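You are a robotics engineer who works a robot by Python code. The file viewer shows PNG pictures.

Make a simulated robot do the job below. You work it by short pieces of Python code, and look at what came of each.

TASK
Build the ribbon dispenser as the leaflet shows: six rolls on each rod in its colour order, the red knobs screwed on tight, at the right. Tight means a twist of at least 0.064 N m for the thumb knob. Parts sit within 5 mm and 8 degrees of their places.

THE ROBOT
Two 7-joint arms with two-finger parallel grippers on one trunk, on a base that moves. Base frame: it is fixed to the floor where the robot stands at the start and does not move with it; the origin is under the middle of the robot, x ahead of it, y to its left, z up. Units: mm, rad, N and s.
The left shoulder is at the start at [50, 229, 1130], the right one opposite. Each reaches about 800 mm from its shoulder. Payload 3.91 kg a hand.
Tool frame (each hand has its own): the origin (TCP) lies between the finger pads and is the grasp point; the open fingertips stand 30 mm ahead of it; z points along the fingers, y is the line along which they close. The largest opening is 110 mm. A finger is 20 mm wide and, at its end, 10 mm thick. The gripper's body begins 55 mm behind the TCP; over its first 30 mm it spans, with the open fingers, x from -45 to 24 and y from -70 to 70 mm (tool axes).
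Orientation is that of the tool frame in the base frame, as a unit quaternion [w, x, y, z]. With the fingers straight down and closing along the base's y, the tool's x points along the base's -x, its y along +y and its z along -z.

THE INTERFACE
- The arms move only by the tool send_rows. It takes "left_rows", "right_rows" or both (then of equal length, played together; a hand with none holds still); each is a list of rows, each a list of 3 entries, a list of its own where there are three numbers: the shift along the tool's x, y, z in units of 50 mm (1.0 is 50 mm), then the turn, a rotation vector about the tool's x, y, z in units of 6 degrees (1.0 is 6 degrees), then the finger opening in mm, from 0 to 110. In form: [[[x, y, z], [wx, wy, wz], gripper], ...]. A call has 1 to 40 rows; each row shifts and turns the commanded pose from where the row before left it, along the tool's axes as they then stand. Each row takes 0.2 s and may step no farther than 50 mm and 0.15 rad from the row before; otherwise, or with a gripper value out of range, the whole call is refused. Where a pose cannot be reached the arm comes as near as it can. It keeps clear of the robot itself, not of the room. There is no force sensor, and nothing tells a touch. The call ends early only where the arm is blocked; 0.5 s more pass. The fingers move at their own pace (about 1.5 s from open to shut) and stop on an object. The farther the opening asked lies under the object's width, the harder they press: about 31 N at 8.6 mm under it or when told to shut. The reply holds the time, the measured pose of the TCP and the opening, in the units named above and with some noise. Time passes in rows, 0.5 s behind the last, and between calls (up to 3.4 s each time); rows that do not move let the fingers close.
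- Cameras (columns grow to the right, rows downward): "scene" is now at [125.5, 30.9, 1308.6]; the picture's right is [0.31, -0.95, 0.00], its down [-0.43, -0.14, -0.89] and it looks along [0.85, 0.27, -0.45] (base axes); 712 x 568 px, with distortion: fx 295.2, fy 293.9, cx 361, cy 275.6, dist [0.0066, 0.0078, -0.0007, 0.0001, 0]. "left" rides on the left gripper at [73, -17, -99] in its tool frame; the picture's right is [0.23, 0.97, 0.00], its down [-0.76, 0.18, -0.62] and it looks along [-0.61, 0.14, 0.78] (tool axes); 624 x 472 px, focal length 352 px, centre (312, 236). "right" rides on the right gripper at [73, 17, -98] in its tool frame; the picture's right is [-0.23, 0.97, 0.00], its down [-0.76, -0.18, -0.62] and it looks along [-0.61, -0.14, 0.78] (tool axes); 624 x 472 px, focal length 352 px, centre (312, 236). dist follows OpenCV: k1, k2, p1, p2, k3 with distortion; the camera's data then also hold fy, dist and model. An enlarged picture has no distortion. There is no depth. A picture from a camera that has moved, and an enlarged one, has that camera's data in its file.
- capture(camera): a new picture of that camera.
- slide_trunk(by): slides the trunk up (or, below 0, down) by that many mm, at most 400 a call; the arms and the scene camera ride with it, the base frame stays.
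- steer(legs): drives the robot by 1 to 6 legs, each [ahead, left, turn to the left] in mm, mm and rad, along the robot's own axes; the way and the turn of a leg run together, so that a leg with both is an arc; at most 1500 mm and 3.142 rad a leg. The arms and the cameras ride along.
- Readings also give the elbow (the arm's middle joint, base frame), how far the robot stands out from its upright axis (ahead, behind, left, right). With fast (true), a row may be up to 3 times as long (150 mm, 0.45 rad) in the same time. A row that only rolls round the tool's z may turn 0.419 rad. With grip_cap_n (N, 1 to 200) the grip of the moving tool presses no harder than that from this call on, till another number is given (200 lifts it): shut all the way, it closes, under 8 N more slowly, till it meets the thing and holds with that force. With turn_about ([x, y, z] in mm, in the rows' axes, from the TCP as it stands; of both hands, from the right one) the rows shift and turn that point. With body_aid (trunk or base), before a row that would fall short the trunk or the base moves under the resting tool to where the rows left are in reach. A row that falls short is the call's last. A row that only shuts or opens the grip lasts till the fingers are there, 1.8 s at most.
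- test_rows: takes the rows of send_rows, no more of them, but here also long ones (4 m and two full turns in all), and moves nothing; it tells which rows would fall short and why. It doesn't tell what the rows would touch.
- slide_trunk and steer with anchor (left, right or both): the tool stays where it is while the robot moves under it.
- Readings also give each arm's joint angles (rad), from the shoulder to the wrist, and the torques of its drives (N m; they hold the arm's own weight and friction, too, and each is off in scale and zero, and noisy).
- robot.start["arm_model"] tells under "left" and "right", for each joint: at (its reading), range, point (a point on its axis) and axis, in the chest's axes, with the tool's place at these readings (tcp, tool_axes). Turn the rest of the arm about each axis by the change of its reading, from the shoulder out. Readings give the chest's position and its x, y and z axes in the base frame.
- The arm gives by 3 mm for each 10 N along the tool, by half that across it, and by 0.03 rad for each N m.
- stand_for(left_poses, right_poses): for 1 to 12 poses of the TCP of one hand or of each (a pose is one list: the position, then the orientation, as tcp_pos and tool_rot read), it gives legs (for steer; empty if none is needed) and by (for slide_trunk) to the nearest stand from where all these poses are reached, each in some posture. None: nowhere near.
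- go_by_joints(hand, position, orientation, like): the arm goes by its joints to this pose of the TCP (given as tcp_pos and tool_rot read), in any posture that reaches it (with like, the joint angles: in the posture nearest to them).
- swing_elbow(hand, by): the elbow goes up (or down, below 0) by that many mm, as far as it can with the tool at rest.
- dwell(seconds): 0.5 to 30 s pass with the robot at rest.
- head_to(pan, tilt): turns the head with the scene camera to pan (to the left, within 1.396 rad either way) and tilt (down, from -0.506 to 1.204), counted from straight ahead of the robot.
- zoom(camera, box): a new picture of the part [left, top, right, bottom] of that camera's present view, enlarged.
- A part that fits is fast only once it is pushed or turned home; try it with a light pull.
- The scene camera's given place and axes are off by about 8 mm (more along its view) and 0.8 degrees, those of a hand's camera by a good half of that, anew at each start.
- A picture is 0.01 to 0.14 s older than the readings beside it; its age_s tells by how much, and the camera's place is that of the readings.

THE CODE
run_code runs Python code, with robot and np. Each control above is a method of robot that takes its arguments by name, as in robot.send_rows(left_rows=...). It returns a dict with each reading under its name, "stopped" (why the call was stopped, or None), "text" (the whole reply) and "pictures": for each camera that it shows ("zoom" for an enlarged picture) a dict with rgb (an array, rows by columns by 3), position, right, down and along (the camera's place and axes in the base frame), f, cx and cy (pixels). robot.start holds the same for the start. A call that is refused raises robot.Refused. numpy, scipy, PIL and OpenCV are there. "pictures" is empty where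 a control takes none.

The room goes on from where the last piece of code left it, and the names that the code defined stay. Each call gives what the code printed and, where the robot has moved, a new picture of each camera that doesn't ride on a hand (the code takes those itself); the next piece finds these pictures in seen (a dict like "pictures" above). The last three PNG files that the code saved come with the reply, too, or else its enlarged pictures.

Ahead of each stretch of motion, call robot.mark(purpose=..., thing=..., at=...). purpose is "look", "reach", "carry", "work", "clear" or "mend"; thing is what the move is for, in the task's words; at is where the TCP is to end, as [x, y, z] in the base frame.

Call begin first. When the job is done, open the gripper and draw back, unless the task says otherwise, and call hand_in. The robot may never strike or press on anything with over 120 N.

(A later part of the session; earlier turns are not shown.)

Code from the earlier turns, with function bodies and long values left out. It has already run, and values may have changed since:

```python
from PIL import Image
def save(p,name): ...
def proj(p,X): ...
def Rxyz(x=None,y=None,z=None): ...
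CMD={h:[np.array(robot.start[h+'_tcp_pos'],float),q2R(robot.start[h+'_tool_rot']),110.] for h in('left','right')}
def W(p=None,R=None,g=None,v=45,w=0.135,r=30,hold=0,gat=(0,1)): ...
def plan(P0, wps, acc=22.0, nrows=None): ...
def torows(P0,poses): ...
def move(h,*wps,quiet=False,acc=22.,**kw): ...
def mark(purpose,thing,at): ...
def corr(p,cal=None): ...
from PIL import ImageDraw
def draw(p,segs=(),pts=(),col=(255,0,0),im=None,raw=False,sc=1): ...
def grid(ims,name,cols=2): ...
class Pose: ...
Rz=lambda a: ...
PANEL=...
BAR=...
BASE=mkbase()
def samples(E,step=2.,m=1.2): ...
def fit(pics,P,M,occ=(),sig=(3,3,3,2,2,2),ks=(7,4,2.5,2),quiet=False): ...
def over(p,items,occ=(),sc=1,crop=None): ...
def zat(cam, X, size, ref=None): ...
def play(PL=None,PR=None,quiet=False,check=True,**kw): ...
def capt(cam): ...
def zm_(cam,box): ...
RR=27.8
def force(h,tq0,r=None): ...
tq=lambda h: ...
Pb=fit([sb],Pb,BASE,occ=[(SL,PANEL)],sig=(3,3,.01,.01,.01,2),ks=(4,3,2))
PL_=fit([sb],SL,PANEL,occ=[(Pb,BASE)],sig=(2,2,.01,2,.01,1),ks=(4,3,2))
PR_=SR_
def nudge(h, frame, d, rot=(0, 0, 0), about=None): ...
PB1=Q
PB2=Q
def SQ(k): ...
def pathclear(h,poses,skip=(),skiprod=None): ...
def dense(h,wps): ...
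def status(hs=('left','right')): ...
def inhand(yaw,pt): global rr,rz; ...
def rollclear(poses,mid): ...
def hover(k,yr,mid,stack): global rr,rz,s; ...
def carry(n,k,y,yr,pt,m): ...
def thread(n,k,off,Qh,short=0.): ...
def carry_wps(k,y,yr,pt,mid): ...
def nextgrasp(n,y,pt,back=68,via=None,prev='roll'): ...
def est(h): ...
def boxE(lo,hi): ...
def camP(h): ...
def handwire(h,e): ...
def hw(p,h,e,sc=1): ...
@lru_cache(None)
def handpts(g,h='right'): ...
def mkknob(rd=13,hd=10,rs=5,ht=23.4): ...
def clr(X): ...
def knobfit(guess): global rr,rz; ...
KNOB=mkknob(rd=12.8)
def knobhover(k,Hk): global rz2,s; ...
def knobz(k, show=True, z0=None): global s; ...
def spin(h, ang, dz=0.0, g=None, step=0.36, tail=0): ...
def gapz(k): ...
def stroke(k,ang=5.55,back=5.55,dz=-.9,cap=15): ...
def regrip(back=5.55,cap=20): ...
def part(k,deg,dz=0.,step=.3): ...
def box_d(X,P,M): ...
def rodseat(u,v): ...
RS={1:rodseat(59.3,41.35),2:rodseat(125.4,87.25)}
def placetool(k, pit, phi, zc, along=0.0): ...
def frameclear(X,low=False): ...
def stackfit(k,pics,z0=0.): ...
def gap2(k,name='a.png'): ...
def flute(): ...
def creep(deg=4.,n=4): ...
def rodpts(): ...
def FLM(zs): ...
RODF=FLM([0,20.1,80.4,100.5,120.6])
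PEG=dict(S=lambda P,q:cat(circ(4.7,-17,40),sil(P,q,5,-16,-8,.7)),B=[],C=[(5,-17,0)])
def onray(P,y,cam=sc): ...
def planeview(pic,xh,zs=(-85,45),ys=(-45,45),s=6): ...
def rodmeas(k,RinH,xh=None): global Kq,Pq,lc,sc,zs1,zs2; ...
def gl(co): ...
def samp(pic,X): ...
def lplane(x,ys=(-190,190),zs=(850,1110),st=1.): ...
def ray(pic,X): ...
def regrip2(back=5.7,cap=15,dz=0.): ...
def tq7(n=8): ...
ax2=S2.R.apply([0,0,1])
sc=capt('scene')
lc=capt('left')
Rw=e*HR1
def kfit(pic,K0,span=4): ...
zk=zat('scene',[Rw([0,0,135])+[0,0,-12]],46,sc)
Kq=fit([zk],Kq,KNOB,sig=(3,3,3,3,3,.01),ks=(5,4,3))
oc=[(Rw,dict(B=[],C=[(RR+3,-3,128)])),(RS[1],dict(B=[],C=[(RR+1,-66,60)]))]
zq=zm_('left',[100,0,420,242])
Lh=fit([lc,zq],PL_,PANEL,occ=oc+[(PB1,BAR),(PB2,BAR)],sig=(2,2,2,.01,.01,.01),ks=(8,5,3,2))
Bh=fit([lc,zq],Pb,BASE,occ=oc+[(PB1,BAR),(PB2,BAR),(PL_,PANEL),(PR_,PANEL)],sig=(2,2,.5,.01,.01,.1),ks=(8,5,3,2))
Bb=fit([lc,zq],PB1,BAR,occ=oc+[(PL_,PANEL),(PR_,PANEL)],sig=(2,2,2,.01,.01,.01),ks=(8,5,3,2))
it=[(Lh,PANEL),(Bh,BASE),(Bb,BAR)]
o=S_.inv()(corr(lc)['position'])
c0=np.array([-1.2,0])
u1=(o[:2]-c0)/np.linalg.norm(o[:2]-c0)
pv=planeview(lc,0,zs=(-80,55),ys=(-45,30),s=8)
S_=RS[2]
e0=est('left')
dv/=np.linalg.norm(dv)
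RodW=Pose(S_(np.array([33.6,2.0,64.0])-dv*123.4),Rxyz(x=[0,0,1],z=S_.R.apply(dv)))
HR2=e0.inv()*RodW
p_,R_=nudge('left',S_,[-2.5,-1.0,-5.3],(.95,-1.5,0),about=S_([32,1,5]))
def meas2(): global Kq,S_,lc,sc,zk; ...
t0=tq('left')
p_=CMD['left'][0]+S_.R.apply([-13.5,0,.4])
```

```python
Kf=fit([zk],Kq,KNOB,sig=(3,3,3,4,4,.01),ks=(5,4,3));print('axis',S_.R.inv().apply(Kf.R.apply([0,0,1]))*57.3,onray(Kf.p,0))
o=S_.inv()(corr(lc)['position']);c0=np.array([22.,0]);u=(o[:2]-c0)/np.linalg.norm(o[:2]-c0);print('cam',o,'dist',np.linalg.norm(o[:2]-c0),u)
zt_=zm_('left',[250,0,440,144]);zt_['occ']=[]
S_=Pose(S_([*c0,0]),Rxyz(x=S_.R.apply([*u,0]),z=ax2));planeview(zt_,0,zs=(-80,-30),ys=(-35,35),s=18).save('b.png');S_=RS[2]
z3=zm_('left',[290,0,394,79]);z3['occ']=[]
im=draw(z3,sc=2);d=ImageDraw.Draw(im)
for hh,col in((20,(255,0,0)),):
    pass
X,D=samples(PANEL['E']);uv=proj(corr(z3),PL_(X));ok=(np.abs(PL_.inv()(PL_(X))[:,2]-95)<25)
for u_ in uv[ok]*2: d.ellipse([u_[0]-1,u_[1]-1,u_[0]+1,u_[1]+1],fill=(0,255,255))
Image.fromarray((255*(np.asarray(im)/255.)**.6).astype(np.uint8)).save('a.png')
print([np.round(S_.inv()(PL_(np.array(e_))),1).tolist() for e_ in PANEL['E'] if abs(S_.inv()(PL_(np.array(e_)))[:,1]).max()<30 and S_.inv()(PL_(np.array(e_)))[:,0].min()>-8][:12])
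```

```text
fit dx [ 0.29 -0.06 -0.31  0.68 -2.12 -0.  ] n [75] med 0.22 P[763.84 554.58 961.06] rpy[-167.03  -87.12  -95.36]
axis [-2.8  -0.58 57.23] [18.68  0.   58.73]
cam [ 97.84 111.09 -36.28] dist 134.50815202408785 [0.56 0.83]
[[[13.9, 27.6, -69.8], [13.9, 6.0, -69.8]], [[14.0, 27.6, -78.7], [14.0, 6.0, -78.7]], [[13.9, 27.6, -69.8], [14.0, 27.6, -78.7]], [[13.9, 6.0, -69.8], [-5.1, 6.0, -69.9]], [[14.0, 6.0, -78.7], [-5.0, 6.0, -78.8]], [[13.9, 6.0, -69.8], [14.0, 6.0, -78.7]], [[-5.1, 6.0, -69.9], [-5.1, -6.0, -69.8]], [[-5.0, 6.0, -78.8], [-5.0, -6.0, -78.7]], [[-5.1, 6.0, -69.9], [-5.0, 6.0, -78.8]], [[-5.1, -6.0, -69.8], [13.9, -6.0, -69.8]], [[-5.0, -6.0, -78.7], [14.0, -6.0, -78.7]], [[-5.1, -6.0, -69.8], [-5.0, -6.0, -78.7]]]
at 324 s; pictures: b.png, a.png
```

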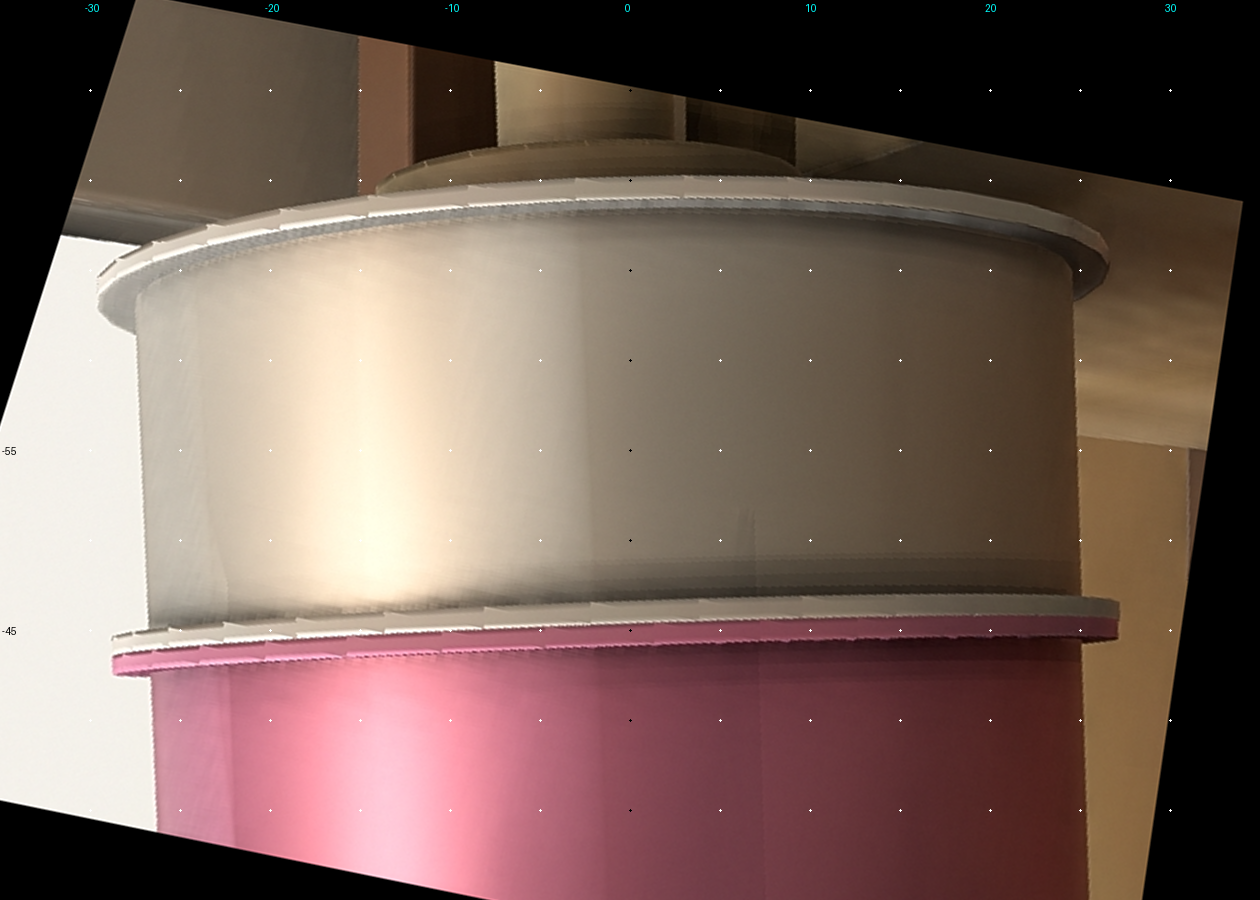

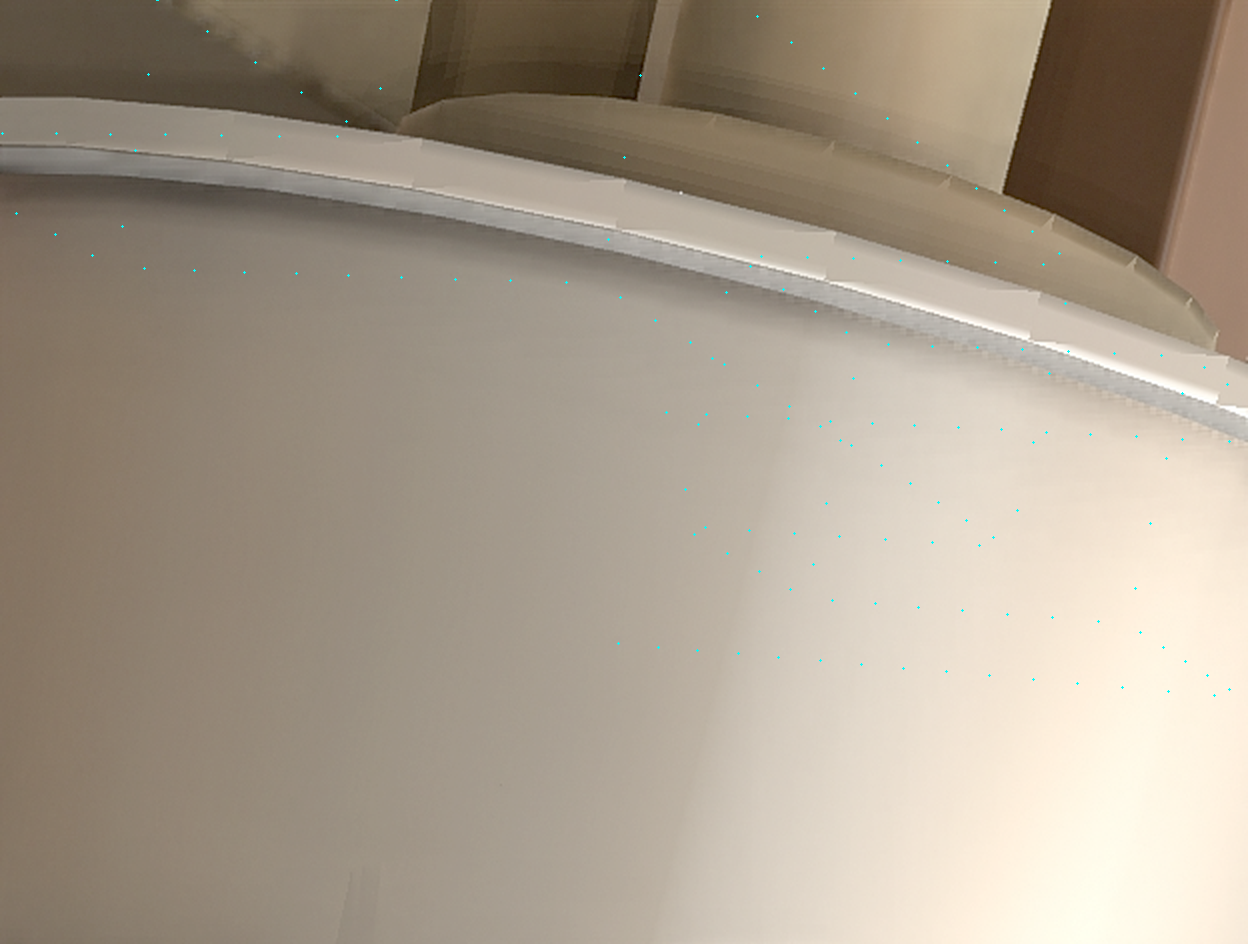

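```python
pc,Rc=CMD['left'][:2];cen=S_([17,0,0])
pa,Ra=nudge('left',S_,[6.2,0,0],(0,-3.0,0),about=cen)
pb=pa+ax2*2.0;pd_=pc+S_.R.apply([-2.5,.3,1.6])
mark('mend','rod with six rolls',pd_)
move('left',W(pa,Ra,v=4,r=.3),W(pb,v=1.5,r=.3),W(pd_,Rc,v=3,hold=1));print('F',force('left',t0));meas2()
```

```text
left t 325.2 cmd [740.   609.04 973.8 ] err [1.4  1.46 0.2 ] fk [ 0.22 -0.43  1.05] rot [-0.01 -0.17 -0.13] open 50.8 | q [1.943, 0.853, -2.154, 1.997, 0.754, -1.358, -0.002] tq [11.7, -2.55, 5.82, -1.45, -0.99, -0.15, -0.06]
F [ 1.1   0.1  -0.26 -0.08  0.02  0.07]
model peg [ 14.19  -1.15 -74.56] knob [13.59 -1.19 58.83]
knob seen [11.57 -1.   58.68]
knob seen [12.25  0.   59.11]
knob seen [12.92  1.   59.55]
base shift in hand camera [ 0.01 -0.   -0.94]
at 325 s; pictures: scene, a.png
```

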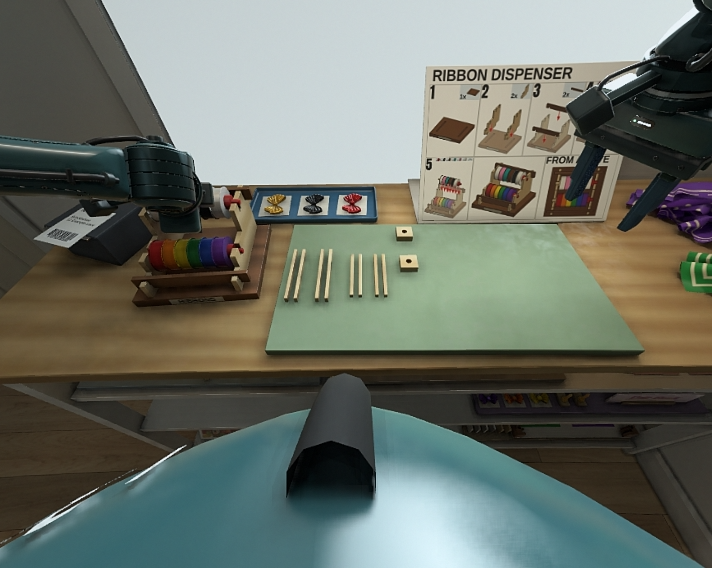

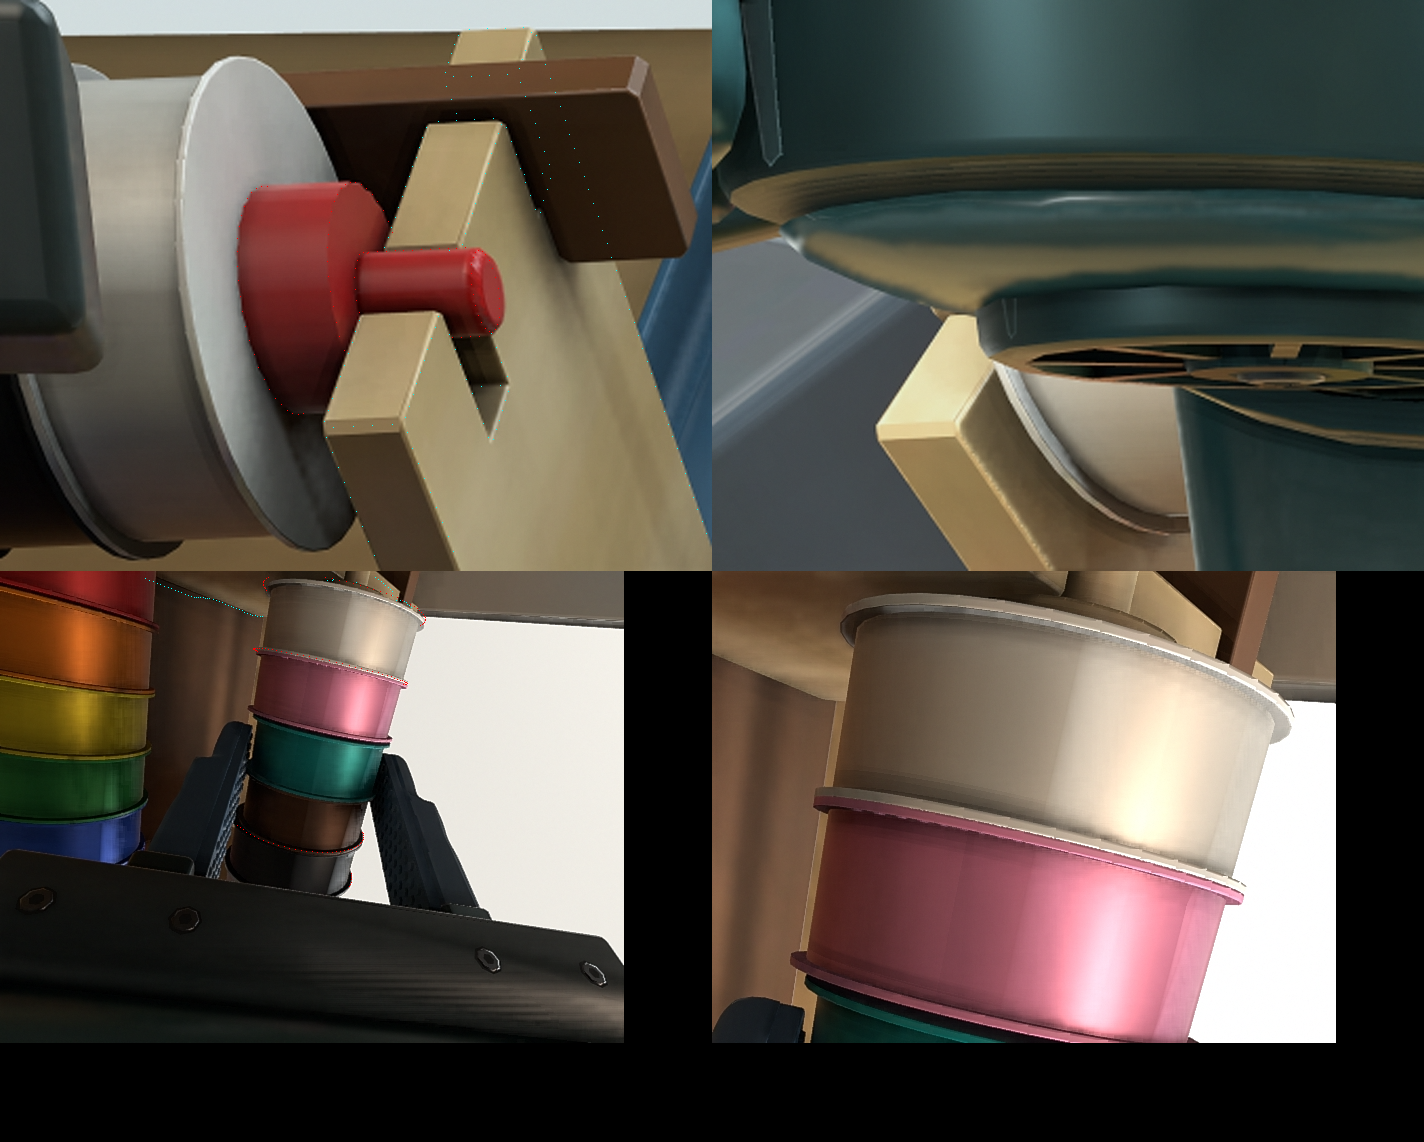

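```python
p_=CMD['left'][0]+S_.R.apply([-13.2,0,0]);e=est('left')
for g in(51,60): print({k:round(float(v),1) for k,v in frameclear(e(handpts(g,'left'))+[0,0,-13.2],low=True).items()})
t0=tq('left');mark('carry','rod with six rolls',p_)
move('left',W(p_,v=4,hold=1));print('F',force('left',t0));meas2()
```

```text
{'L': 51.1, 'R': 36.4, 'rear': 7.4, 'front': 60.9, 'base': 58.0, 'low': 12.8}
{'L': 51.1, 'R': 36.4, 'rear': 7.3, 'front': 60.9, 'base': 54.6, 'low': 8.3}
left t 326.4 cmd [740.   609.04 960.6 ] err [-0.   -0.84  0.  ] fk [ 0.45 -1.15  1.15] rot [ 0.14 -0.2  -0.26] open 50.8 | q [1.911, 0.845, -2.161, 1.99, 0.723, -1.351, 0.023] tq [11.19, -2.5, 5.5, -0.99, -0.78, -0.11, -0.06]
F [-1.46 -0.04 -0.64 -0.04 -0.06 -0.09]
model peg [  1.09  -0.5  -73.51] knob [ 0.16 -0.24 59.88]
knob seen [ 0.01 -1.   59.22]
knob seen [ 0.71  0.   59.65]
knob seen [ 1.41  1.   60.09]
base shift in hand camera [ 0.01 -0.   -0.57]
at 326 s; pictures: scene, a.png
```

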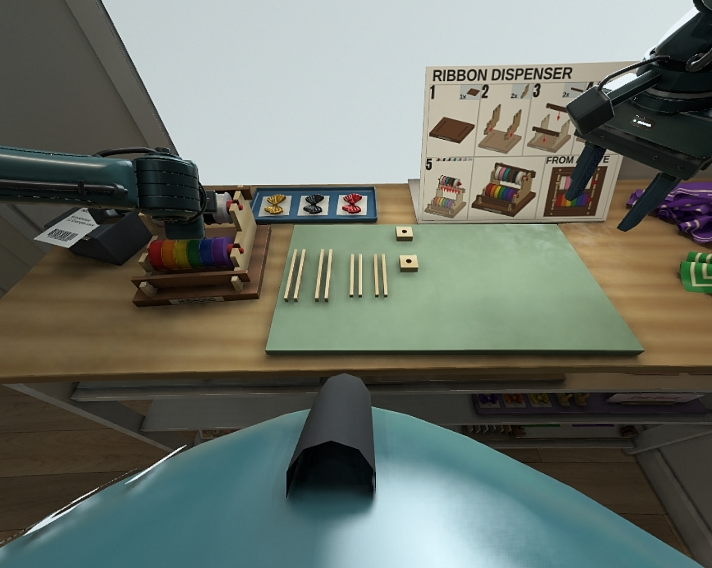

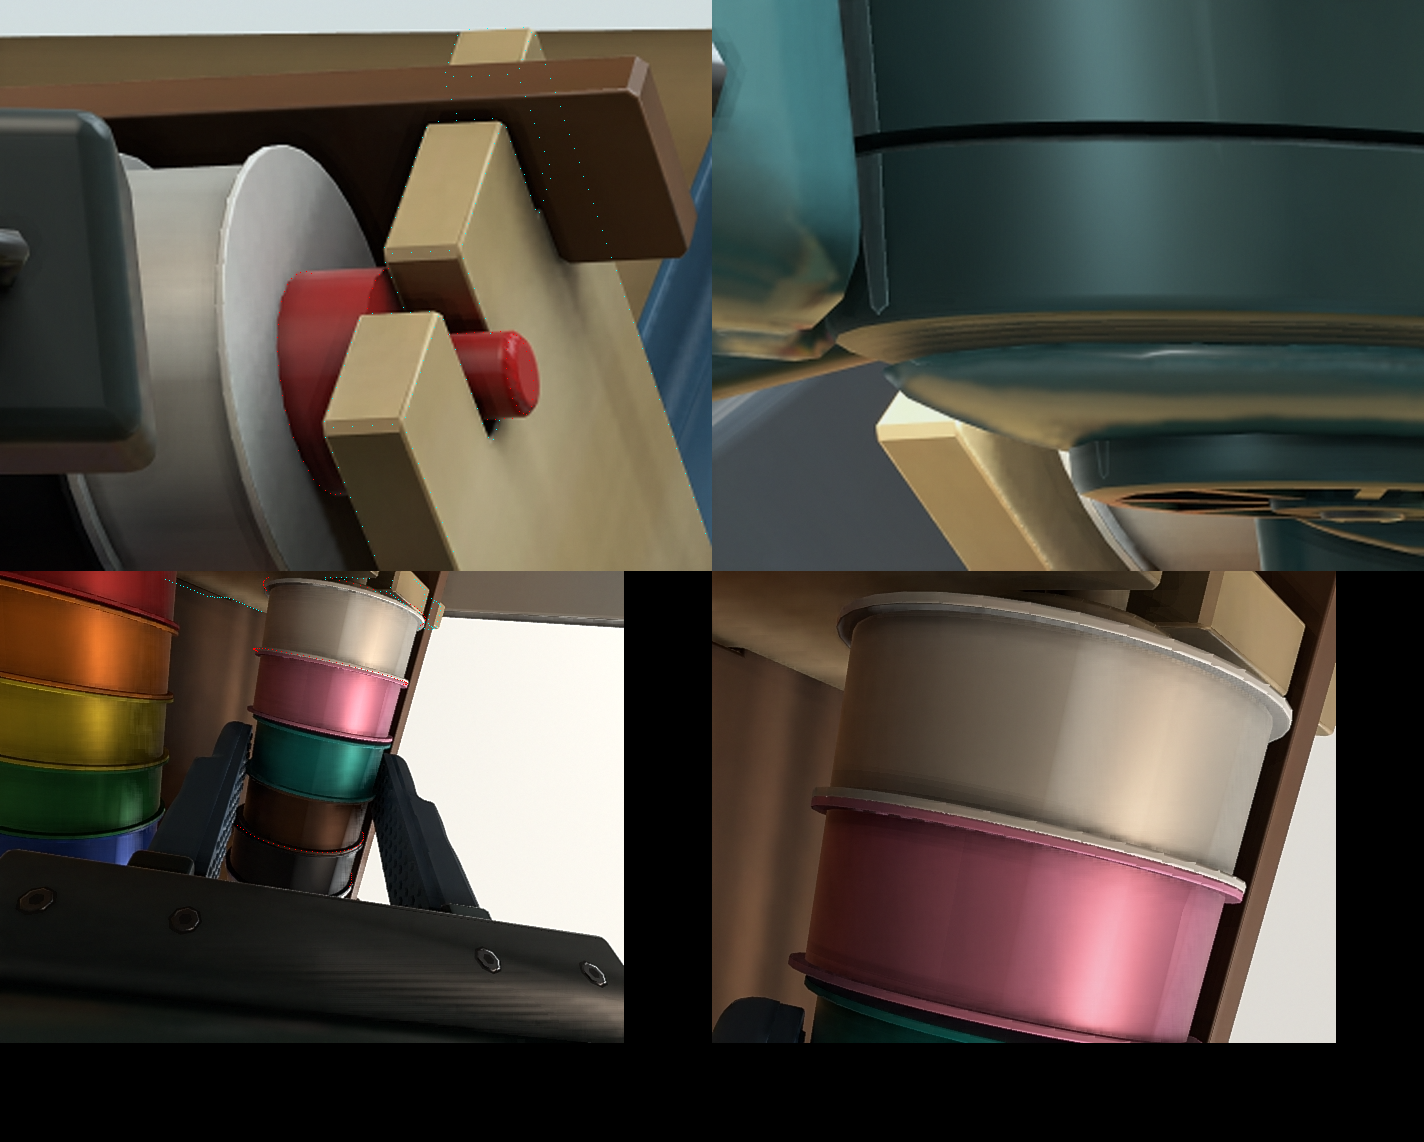

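```python
pL,RL=CMD['left'][:2];pL=pL-[0,0,1];zt=RL.apply([0,0,1]);restL=np.array([615,670,1075.])
g0=CMD['left'][:];CMD['left']=[pL,RL,61]
wl=[W(pL-zt*48,v=16,r=12),W(pL-zt*85+[0,15,15],v=35,r=30),W(restL,None,75,hold=1)]
PL1=plan(CMD['left'],wl);dd=dense('left',wl);CMD['left']=g0
cl=[frameclear(a[0]+a[1].apply(handpts(round(a[2]),'left')),low=True) for a in dd];cl={k:round(min(float(c[k]) for c in cl),1) for k in cl[0]};print(cl)
t=robot.test_rows(left_rows=torows(CMD['left'],[[pL,RL,61]]+PL1))['text'];print(t)
assert 'every row' in t and min(cl.values())>3
mark('clear','rod with six rolls',restL)
play(PL=[[pL,RL,61]],quiet=True);play(PL=PL1)
sc=capt('scene');lc=capt('left');z1=zat('scene',[Pb([0,0,50])],165,sc)
save(z1,'a.png');save(lc,'b.png')
```

```text
{'L': 51.7, 'R': 36.0, 'rear': 7.1, 'front': 59.8, 'base': 53.2, 'low': 6.4}
every row is in reach
left t 329.8 cmd [ 615.  670. 1075.] err [-0.8 -2.3  0.3] fk [ 0.34 -1.75  1.67] rot [-0.02 -0.35  0.2 ] open 74.9 | q [2.278, 1.361, -2.051, 2.426, 0.925, -1.595, -0.323] tq [6.78, -5.18, 5.06, -1.16, -0.7, 0.02, -0.14]
at 330 s; pictures: scene, a.png, b.png
```

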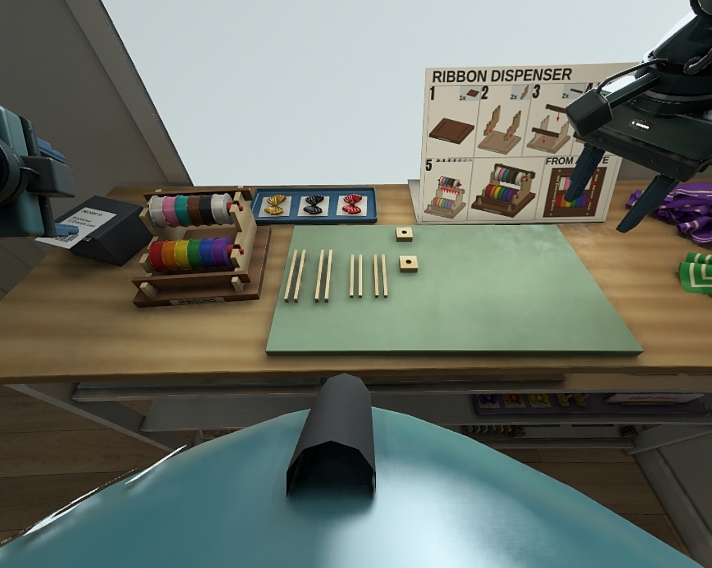

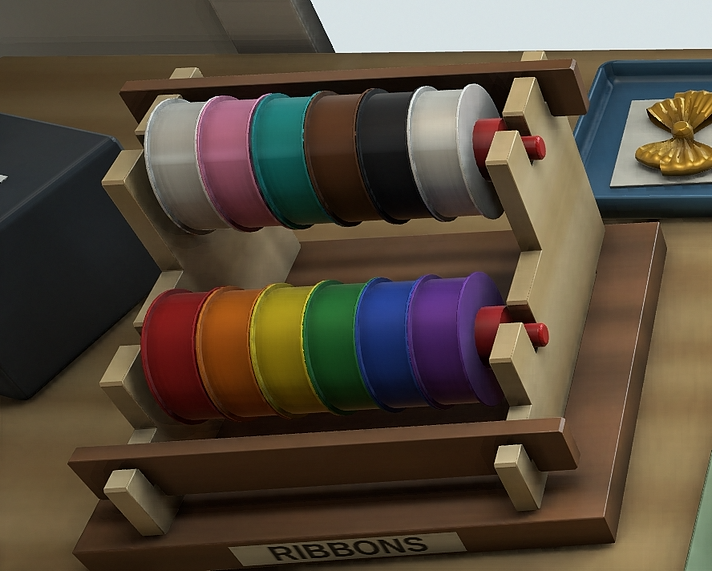

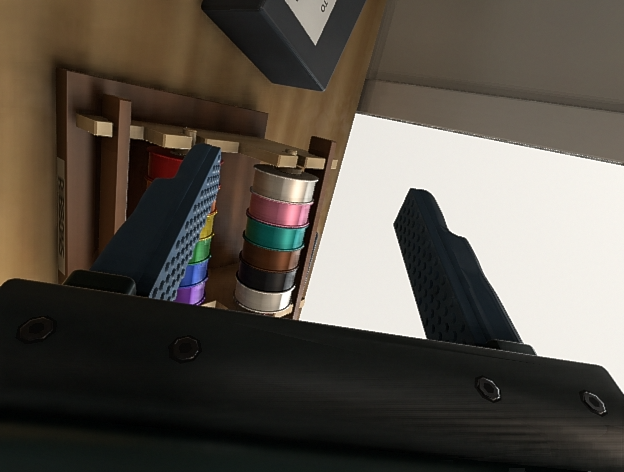

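```python
cy=[(RS[k],dict(B=[],C=[(RR+1,-66,60),(13.5,-69,69),(5,-82,82)])) for k in(1,2)]
z1['occ']=[]
ob=[(PB1,BAR),(PB2,BAR)]
for nm,P,M,oc in(('base',Pb,BASE,[(PL_,PANEL),(PR_,PANEL)]+ob),('L',PL_,PANEL,[(Pb,BASE),(PR_,PANEL)]+ob),('R',PR_,PANEL,[(Pb,BASE),(PL_,PANEL)]+ob),('rear',PB1,BAR,[(PL_,PANEL),(PR_,PANEL)]),('front',PB2,BAR,[(PL_,PANEL),(PR_,PANEL)])):
    Q=fit([z1,lc],P,M,occ=oc+cy,sig=(2,2,2,1,1,1),ks=(4,3,2),quiet=True);print(nm,(Q.p-P.p).round(1),np.degrees((Q.R*P.R.inv()).as_rotvec()).round(1))
ims=[]
for k in(1,2):
    S_=RS[k];zk=zat('scene',[S_([4,0,68])],40,sc);zk['occ']=[(PR_,PANEL)]
    Kq=kfit(zk,S_*Pose([0,0,59],Rz(0)),2);print(k,'knob',onray(Kq.p,0),onray(Kq.p,-.9));ims.append(over(zk,[(Kq,KNOB)]))
for k in(1,2):
    S_=RS[k];zp=zat('left',[S_([3,0,-72])],104,lc);zp['occ']=[]
    im=over(zp,[(S_*Pose([0,0,-64.4],Rz(0)),PEG)],occ=[(PL_,PANEL)]);ims.append(Image.fromarray((255*(np.asarray(im)/255.)**.7).astype(np.uint8)))
grid(ims,'a.png')
a=zm_('scene',[468,158,540,218]);grid([draw(a),draw(z1)],'b.png')
```

```text
base [ 1.   0.6 -1.1] [ 0.1 -0.1 -0.1]
L [ 0.9  0.8 -0.4] [ 0.1 -0.2 -0.2]
R [-0.3  0.1  0.4] [ 0.1 -0.1 -0.3]
rear [ 1.3  1.1 -0.4] [ 0.2 -0.2  0.1]
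front [-0.1 -0.1  0.3] [-0.1  0.2 -0. ]
1 knob [ 0.86  0.   58.92] [ 0.03 -0.9  58.46]
2 knob [ 0.72  0.   59.75] [ 0.09 -0.9  59.36]
at 330 s; pictures: a.png, b.png
```

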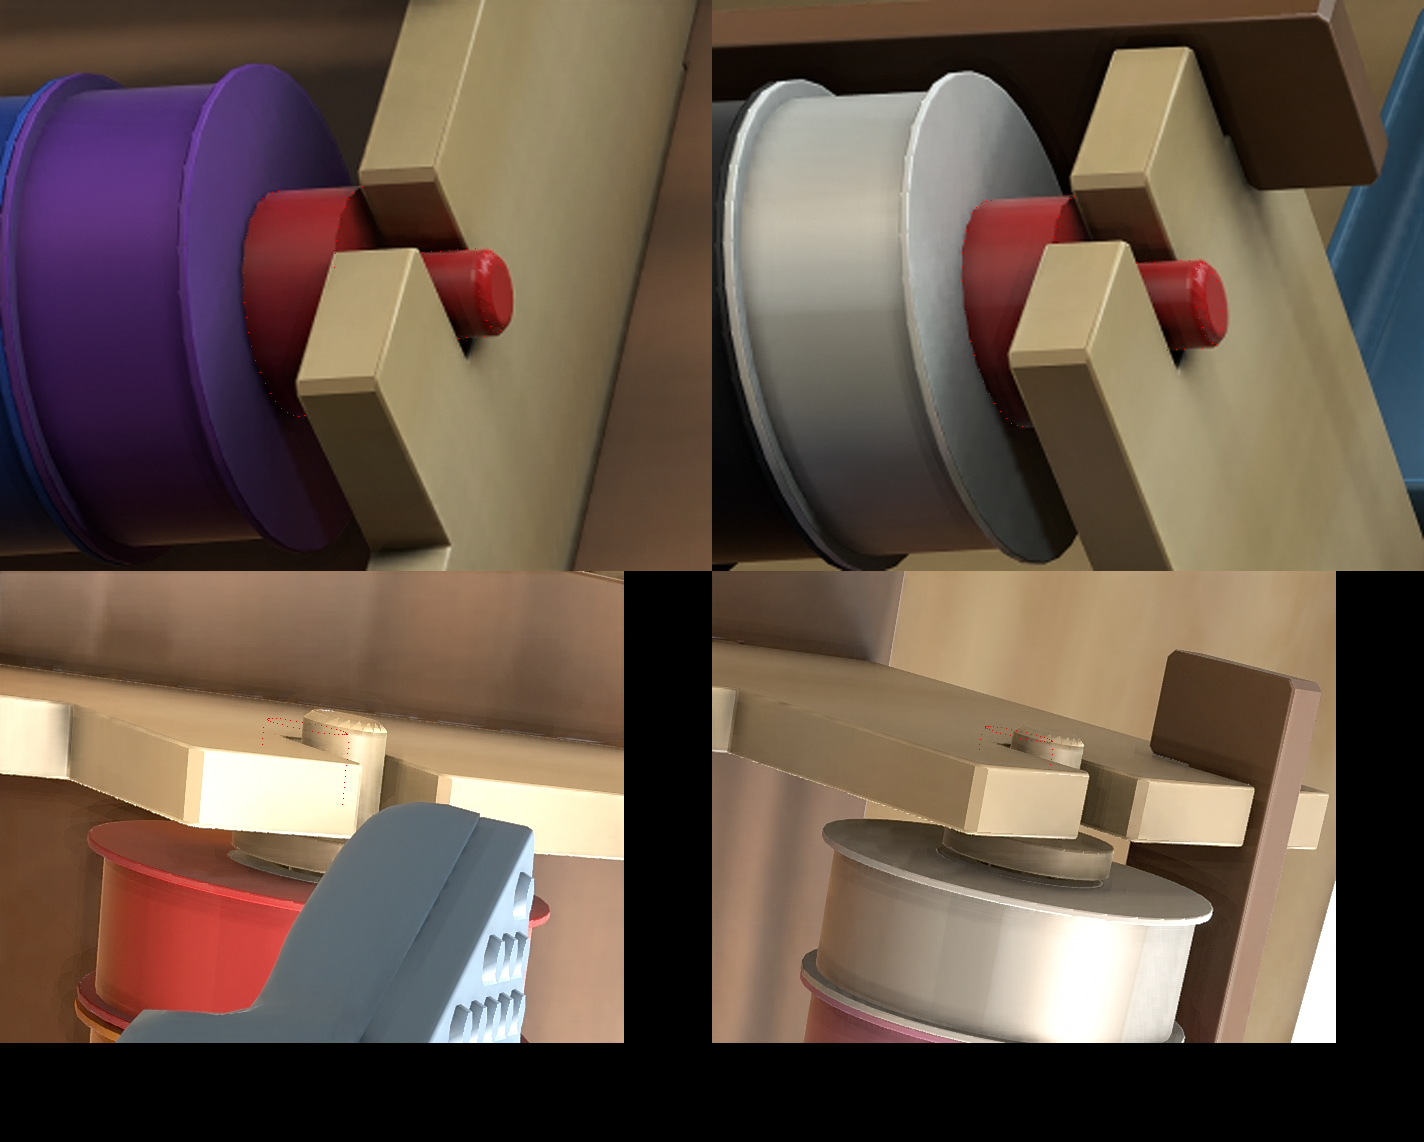

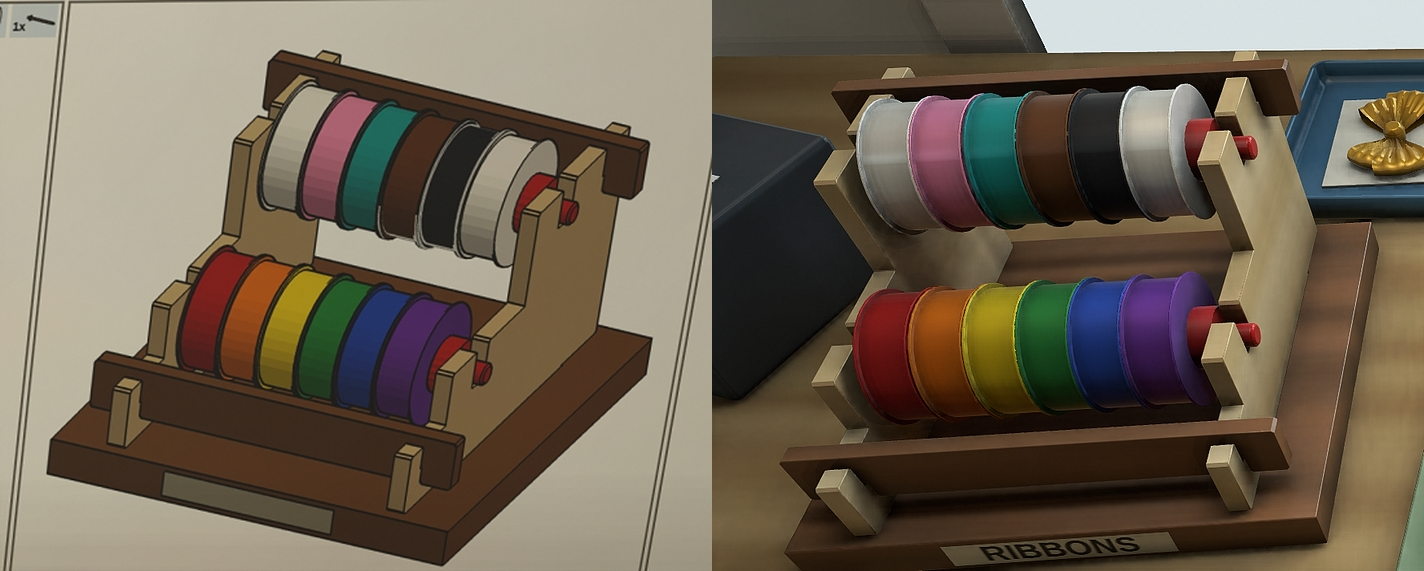

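```python
ims=[]
zz=zat('left',[RS[1]([0,0,-72]),RS[2]([0,0,-72])],260,lc);zz['occ']=lc['occ']
Lq=fit([zz],Pose(PL_.p+[2,0,1],PL_.R),PANEL,occ=cy+ob,sig=(4,4,4,.01,.01,.01),ks=(14,10,6,3))
dL=Lq.p-PL_.p;print('panel shift in this picture',dL)
for k in(1,2):
    S_=RS[k];zp=zat('left',[S_([3,0,-72])+dL],104,lc);zp['occ']=[]
    L2=fit([zp],Lq,PANEL,occ=[(Pose(P.p+dL,P.R),M) for P,M in cy]+ob,sig=(1,1,1,.01,.01,.01),ks=(8,5,3),quiet=True);d2=L2.p-PL_.p
    P0=S_*Pose([0,0,-64.4],Rz(0));Pq=fit([zp],Pose(P0.p+d2,P0.R),PEG,occ=[(L2,PANEL)],sig=(2,2,2,.01,.01,.01),ks=(12,8,4),quiet=True)
    print(k,'peg from its seat (up, front, along)',S_.R.inv().apply(Pq.p-d2-P0.p).round(1))
    ims.append(over(zp,[(Pq,PEG),(L2,PANEL)]))
s0=Image.fromarray(np.asarray(robot.start['pictures']['scene']['rgb']).astype(np.uint8))
grid(ims+[s0,draw(sc)],'a.png')
```

```text
fit dx [ 2.81  0.74 -0.29 -0.   -0.   -0.  ] n [261] med 0.38 P[716.52 683.34 855.92] rpy[ 0.06 -0.01  7.01]
panel shift in this picture [4.7  1.08 0.71]
1 peg from its seat (up, front, along) [ 0.4 -0.6 -0.3]
2 peg from its seat (up, front, along) [ 0.1 -0.2  0.5]
at 330 s; pictures: a.png
```

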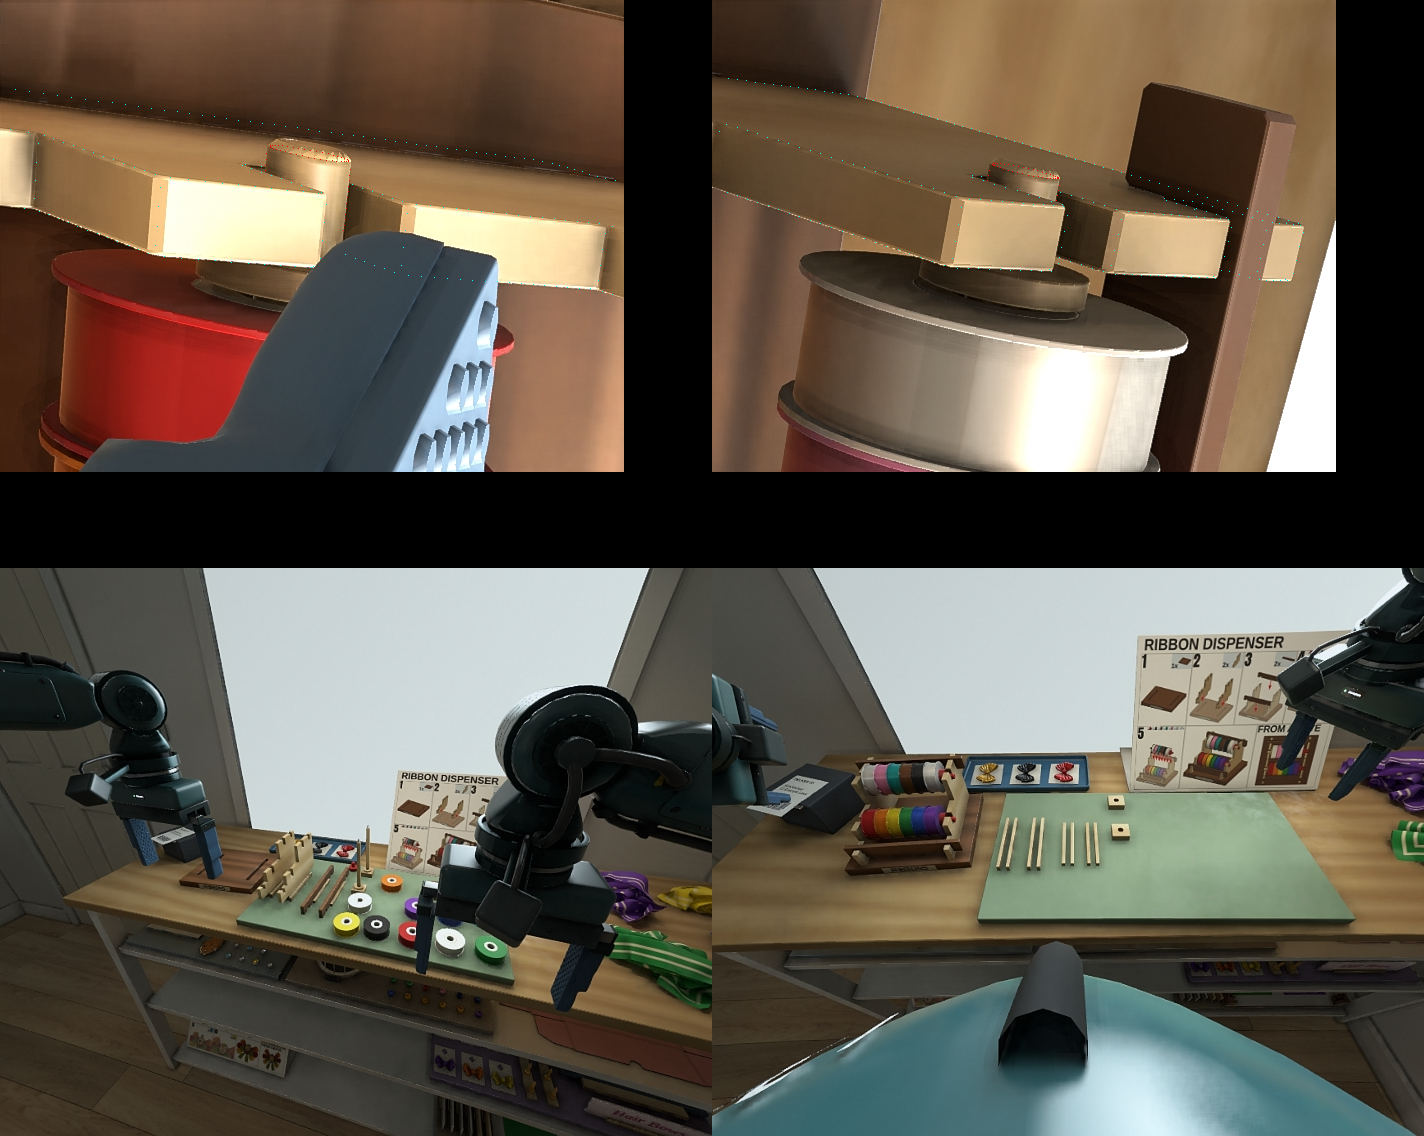

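Request:
hand_in()

```text
Handed in.
```

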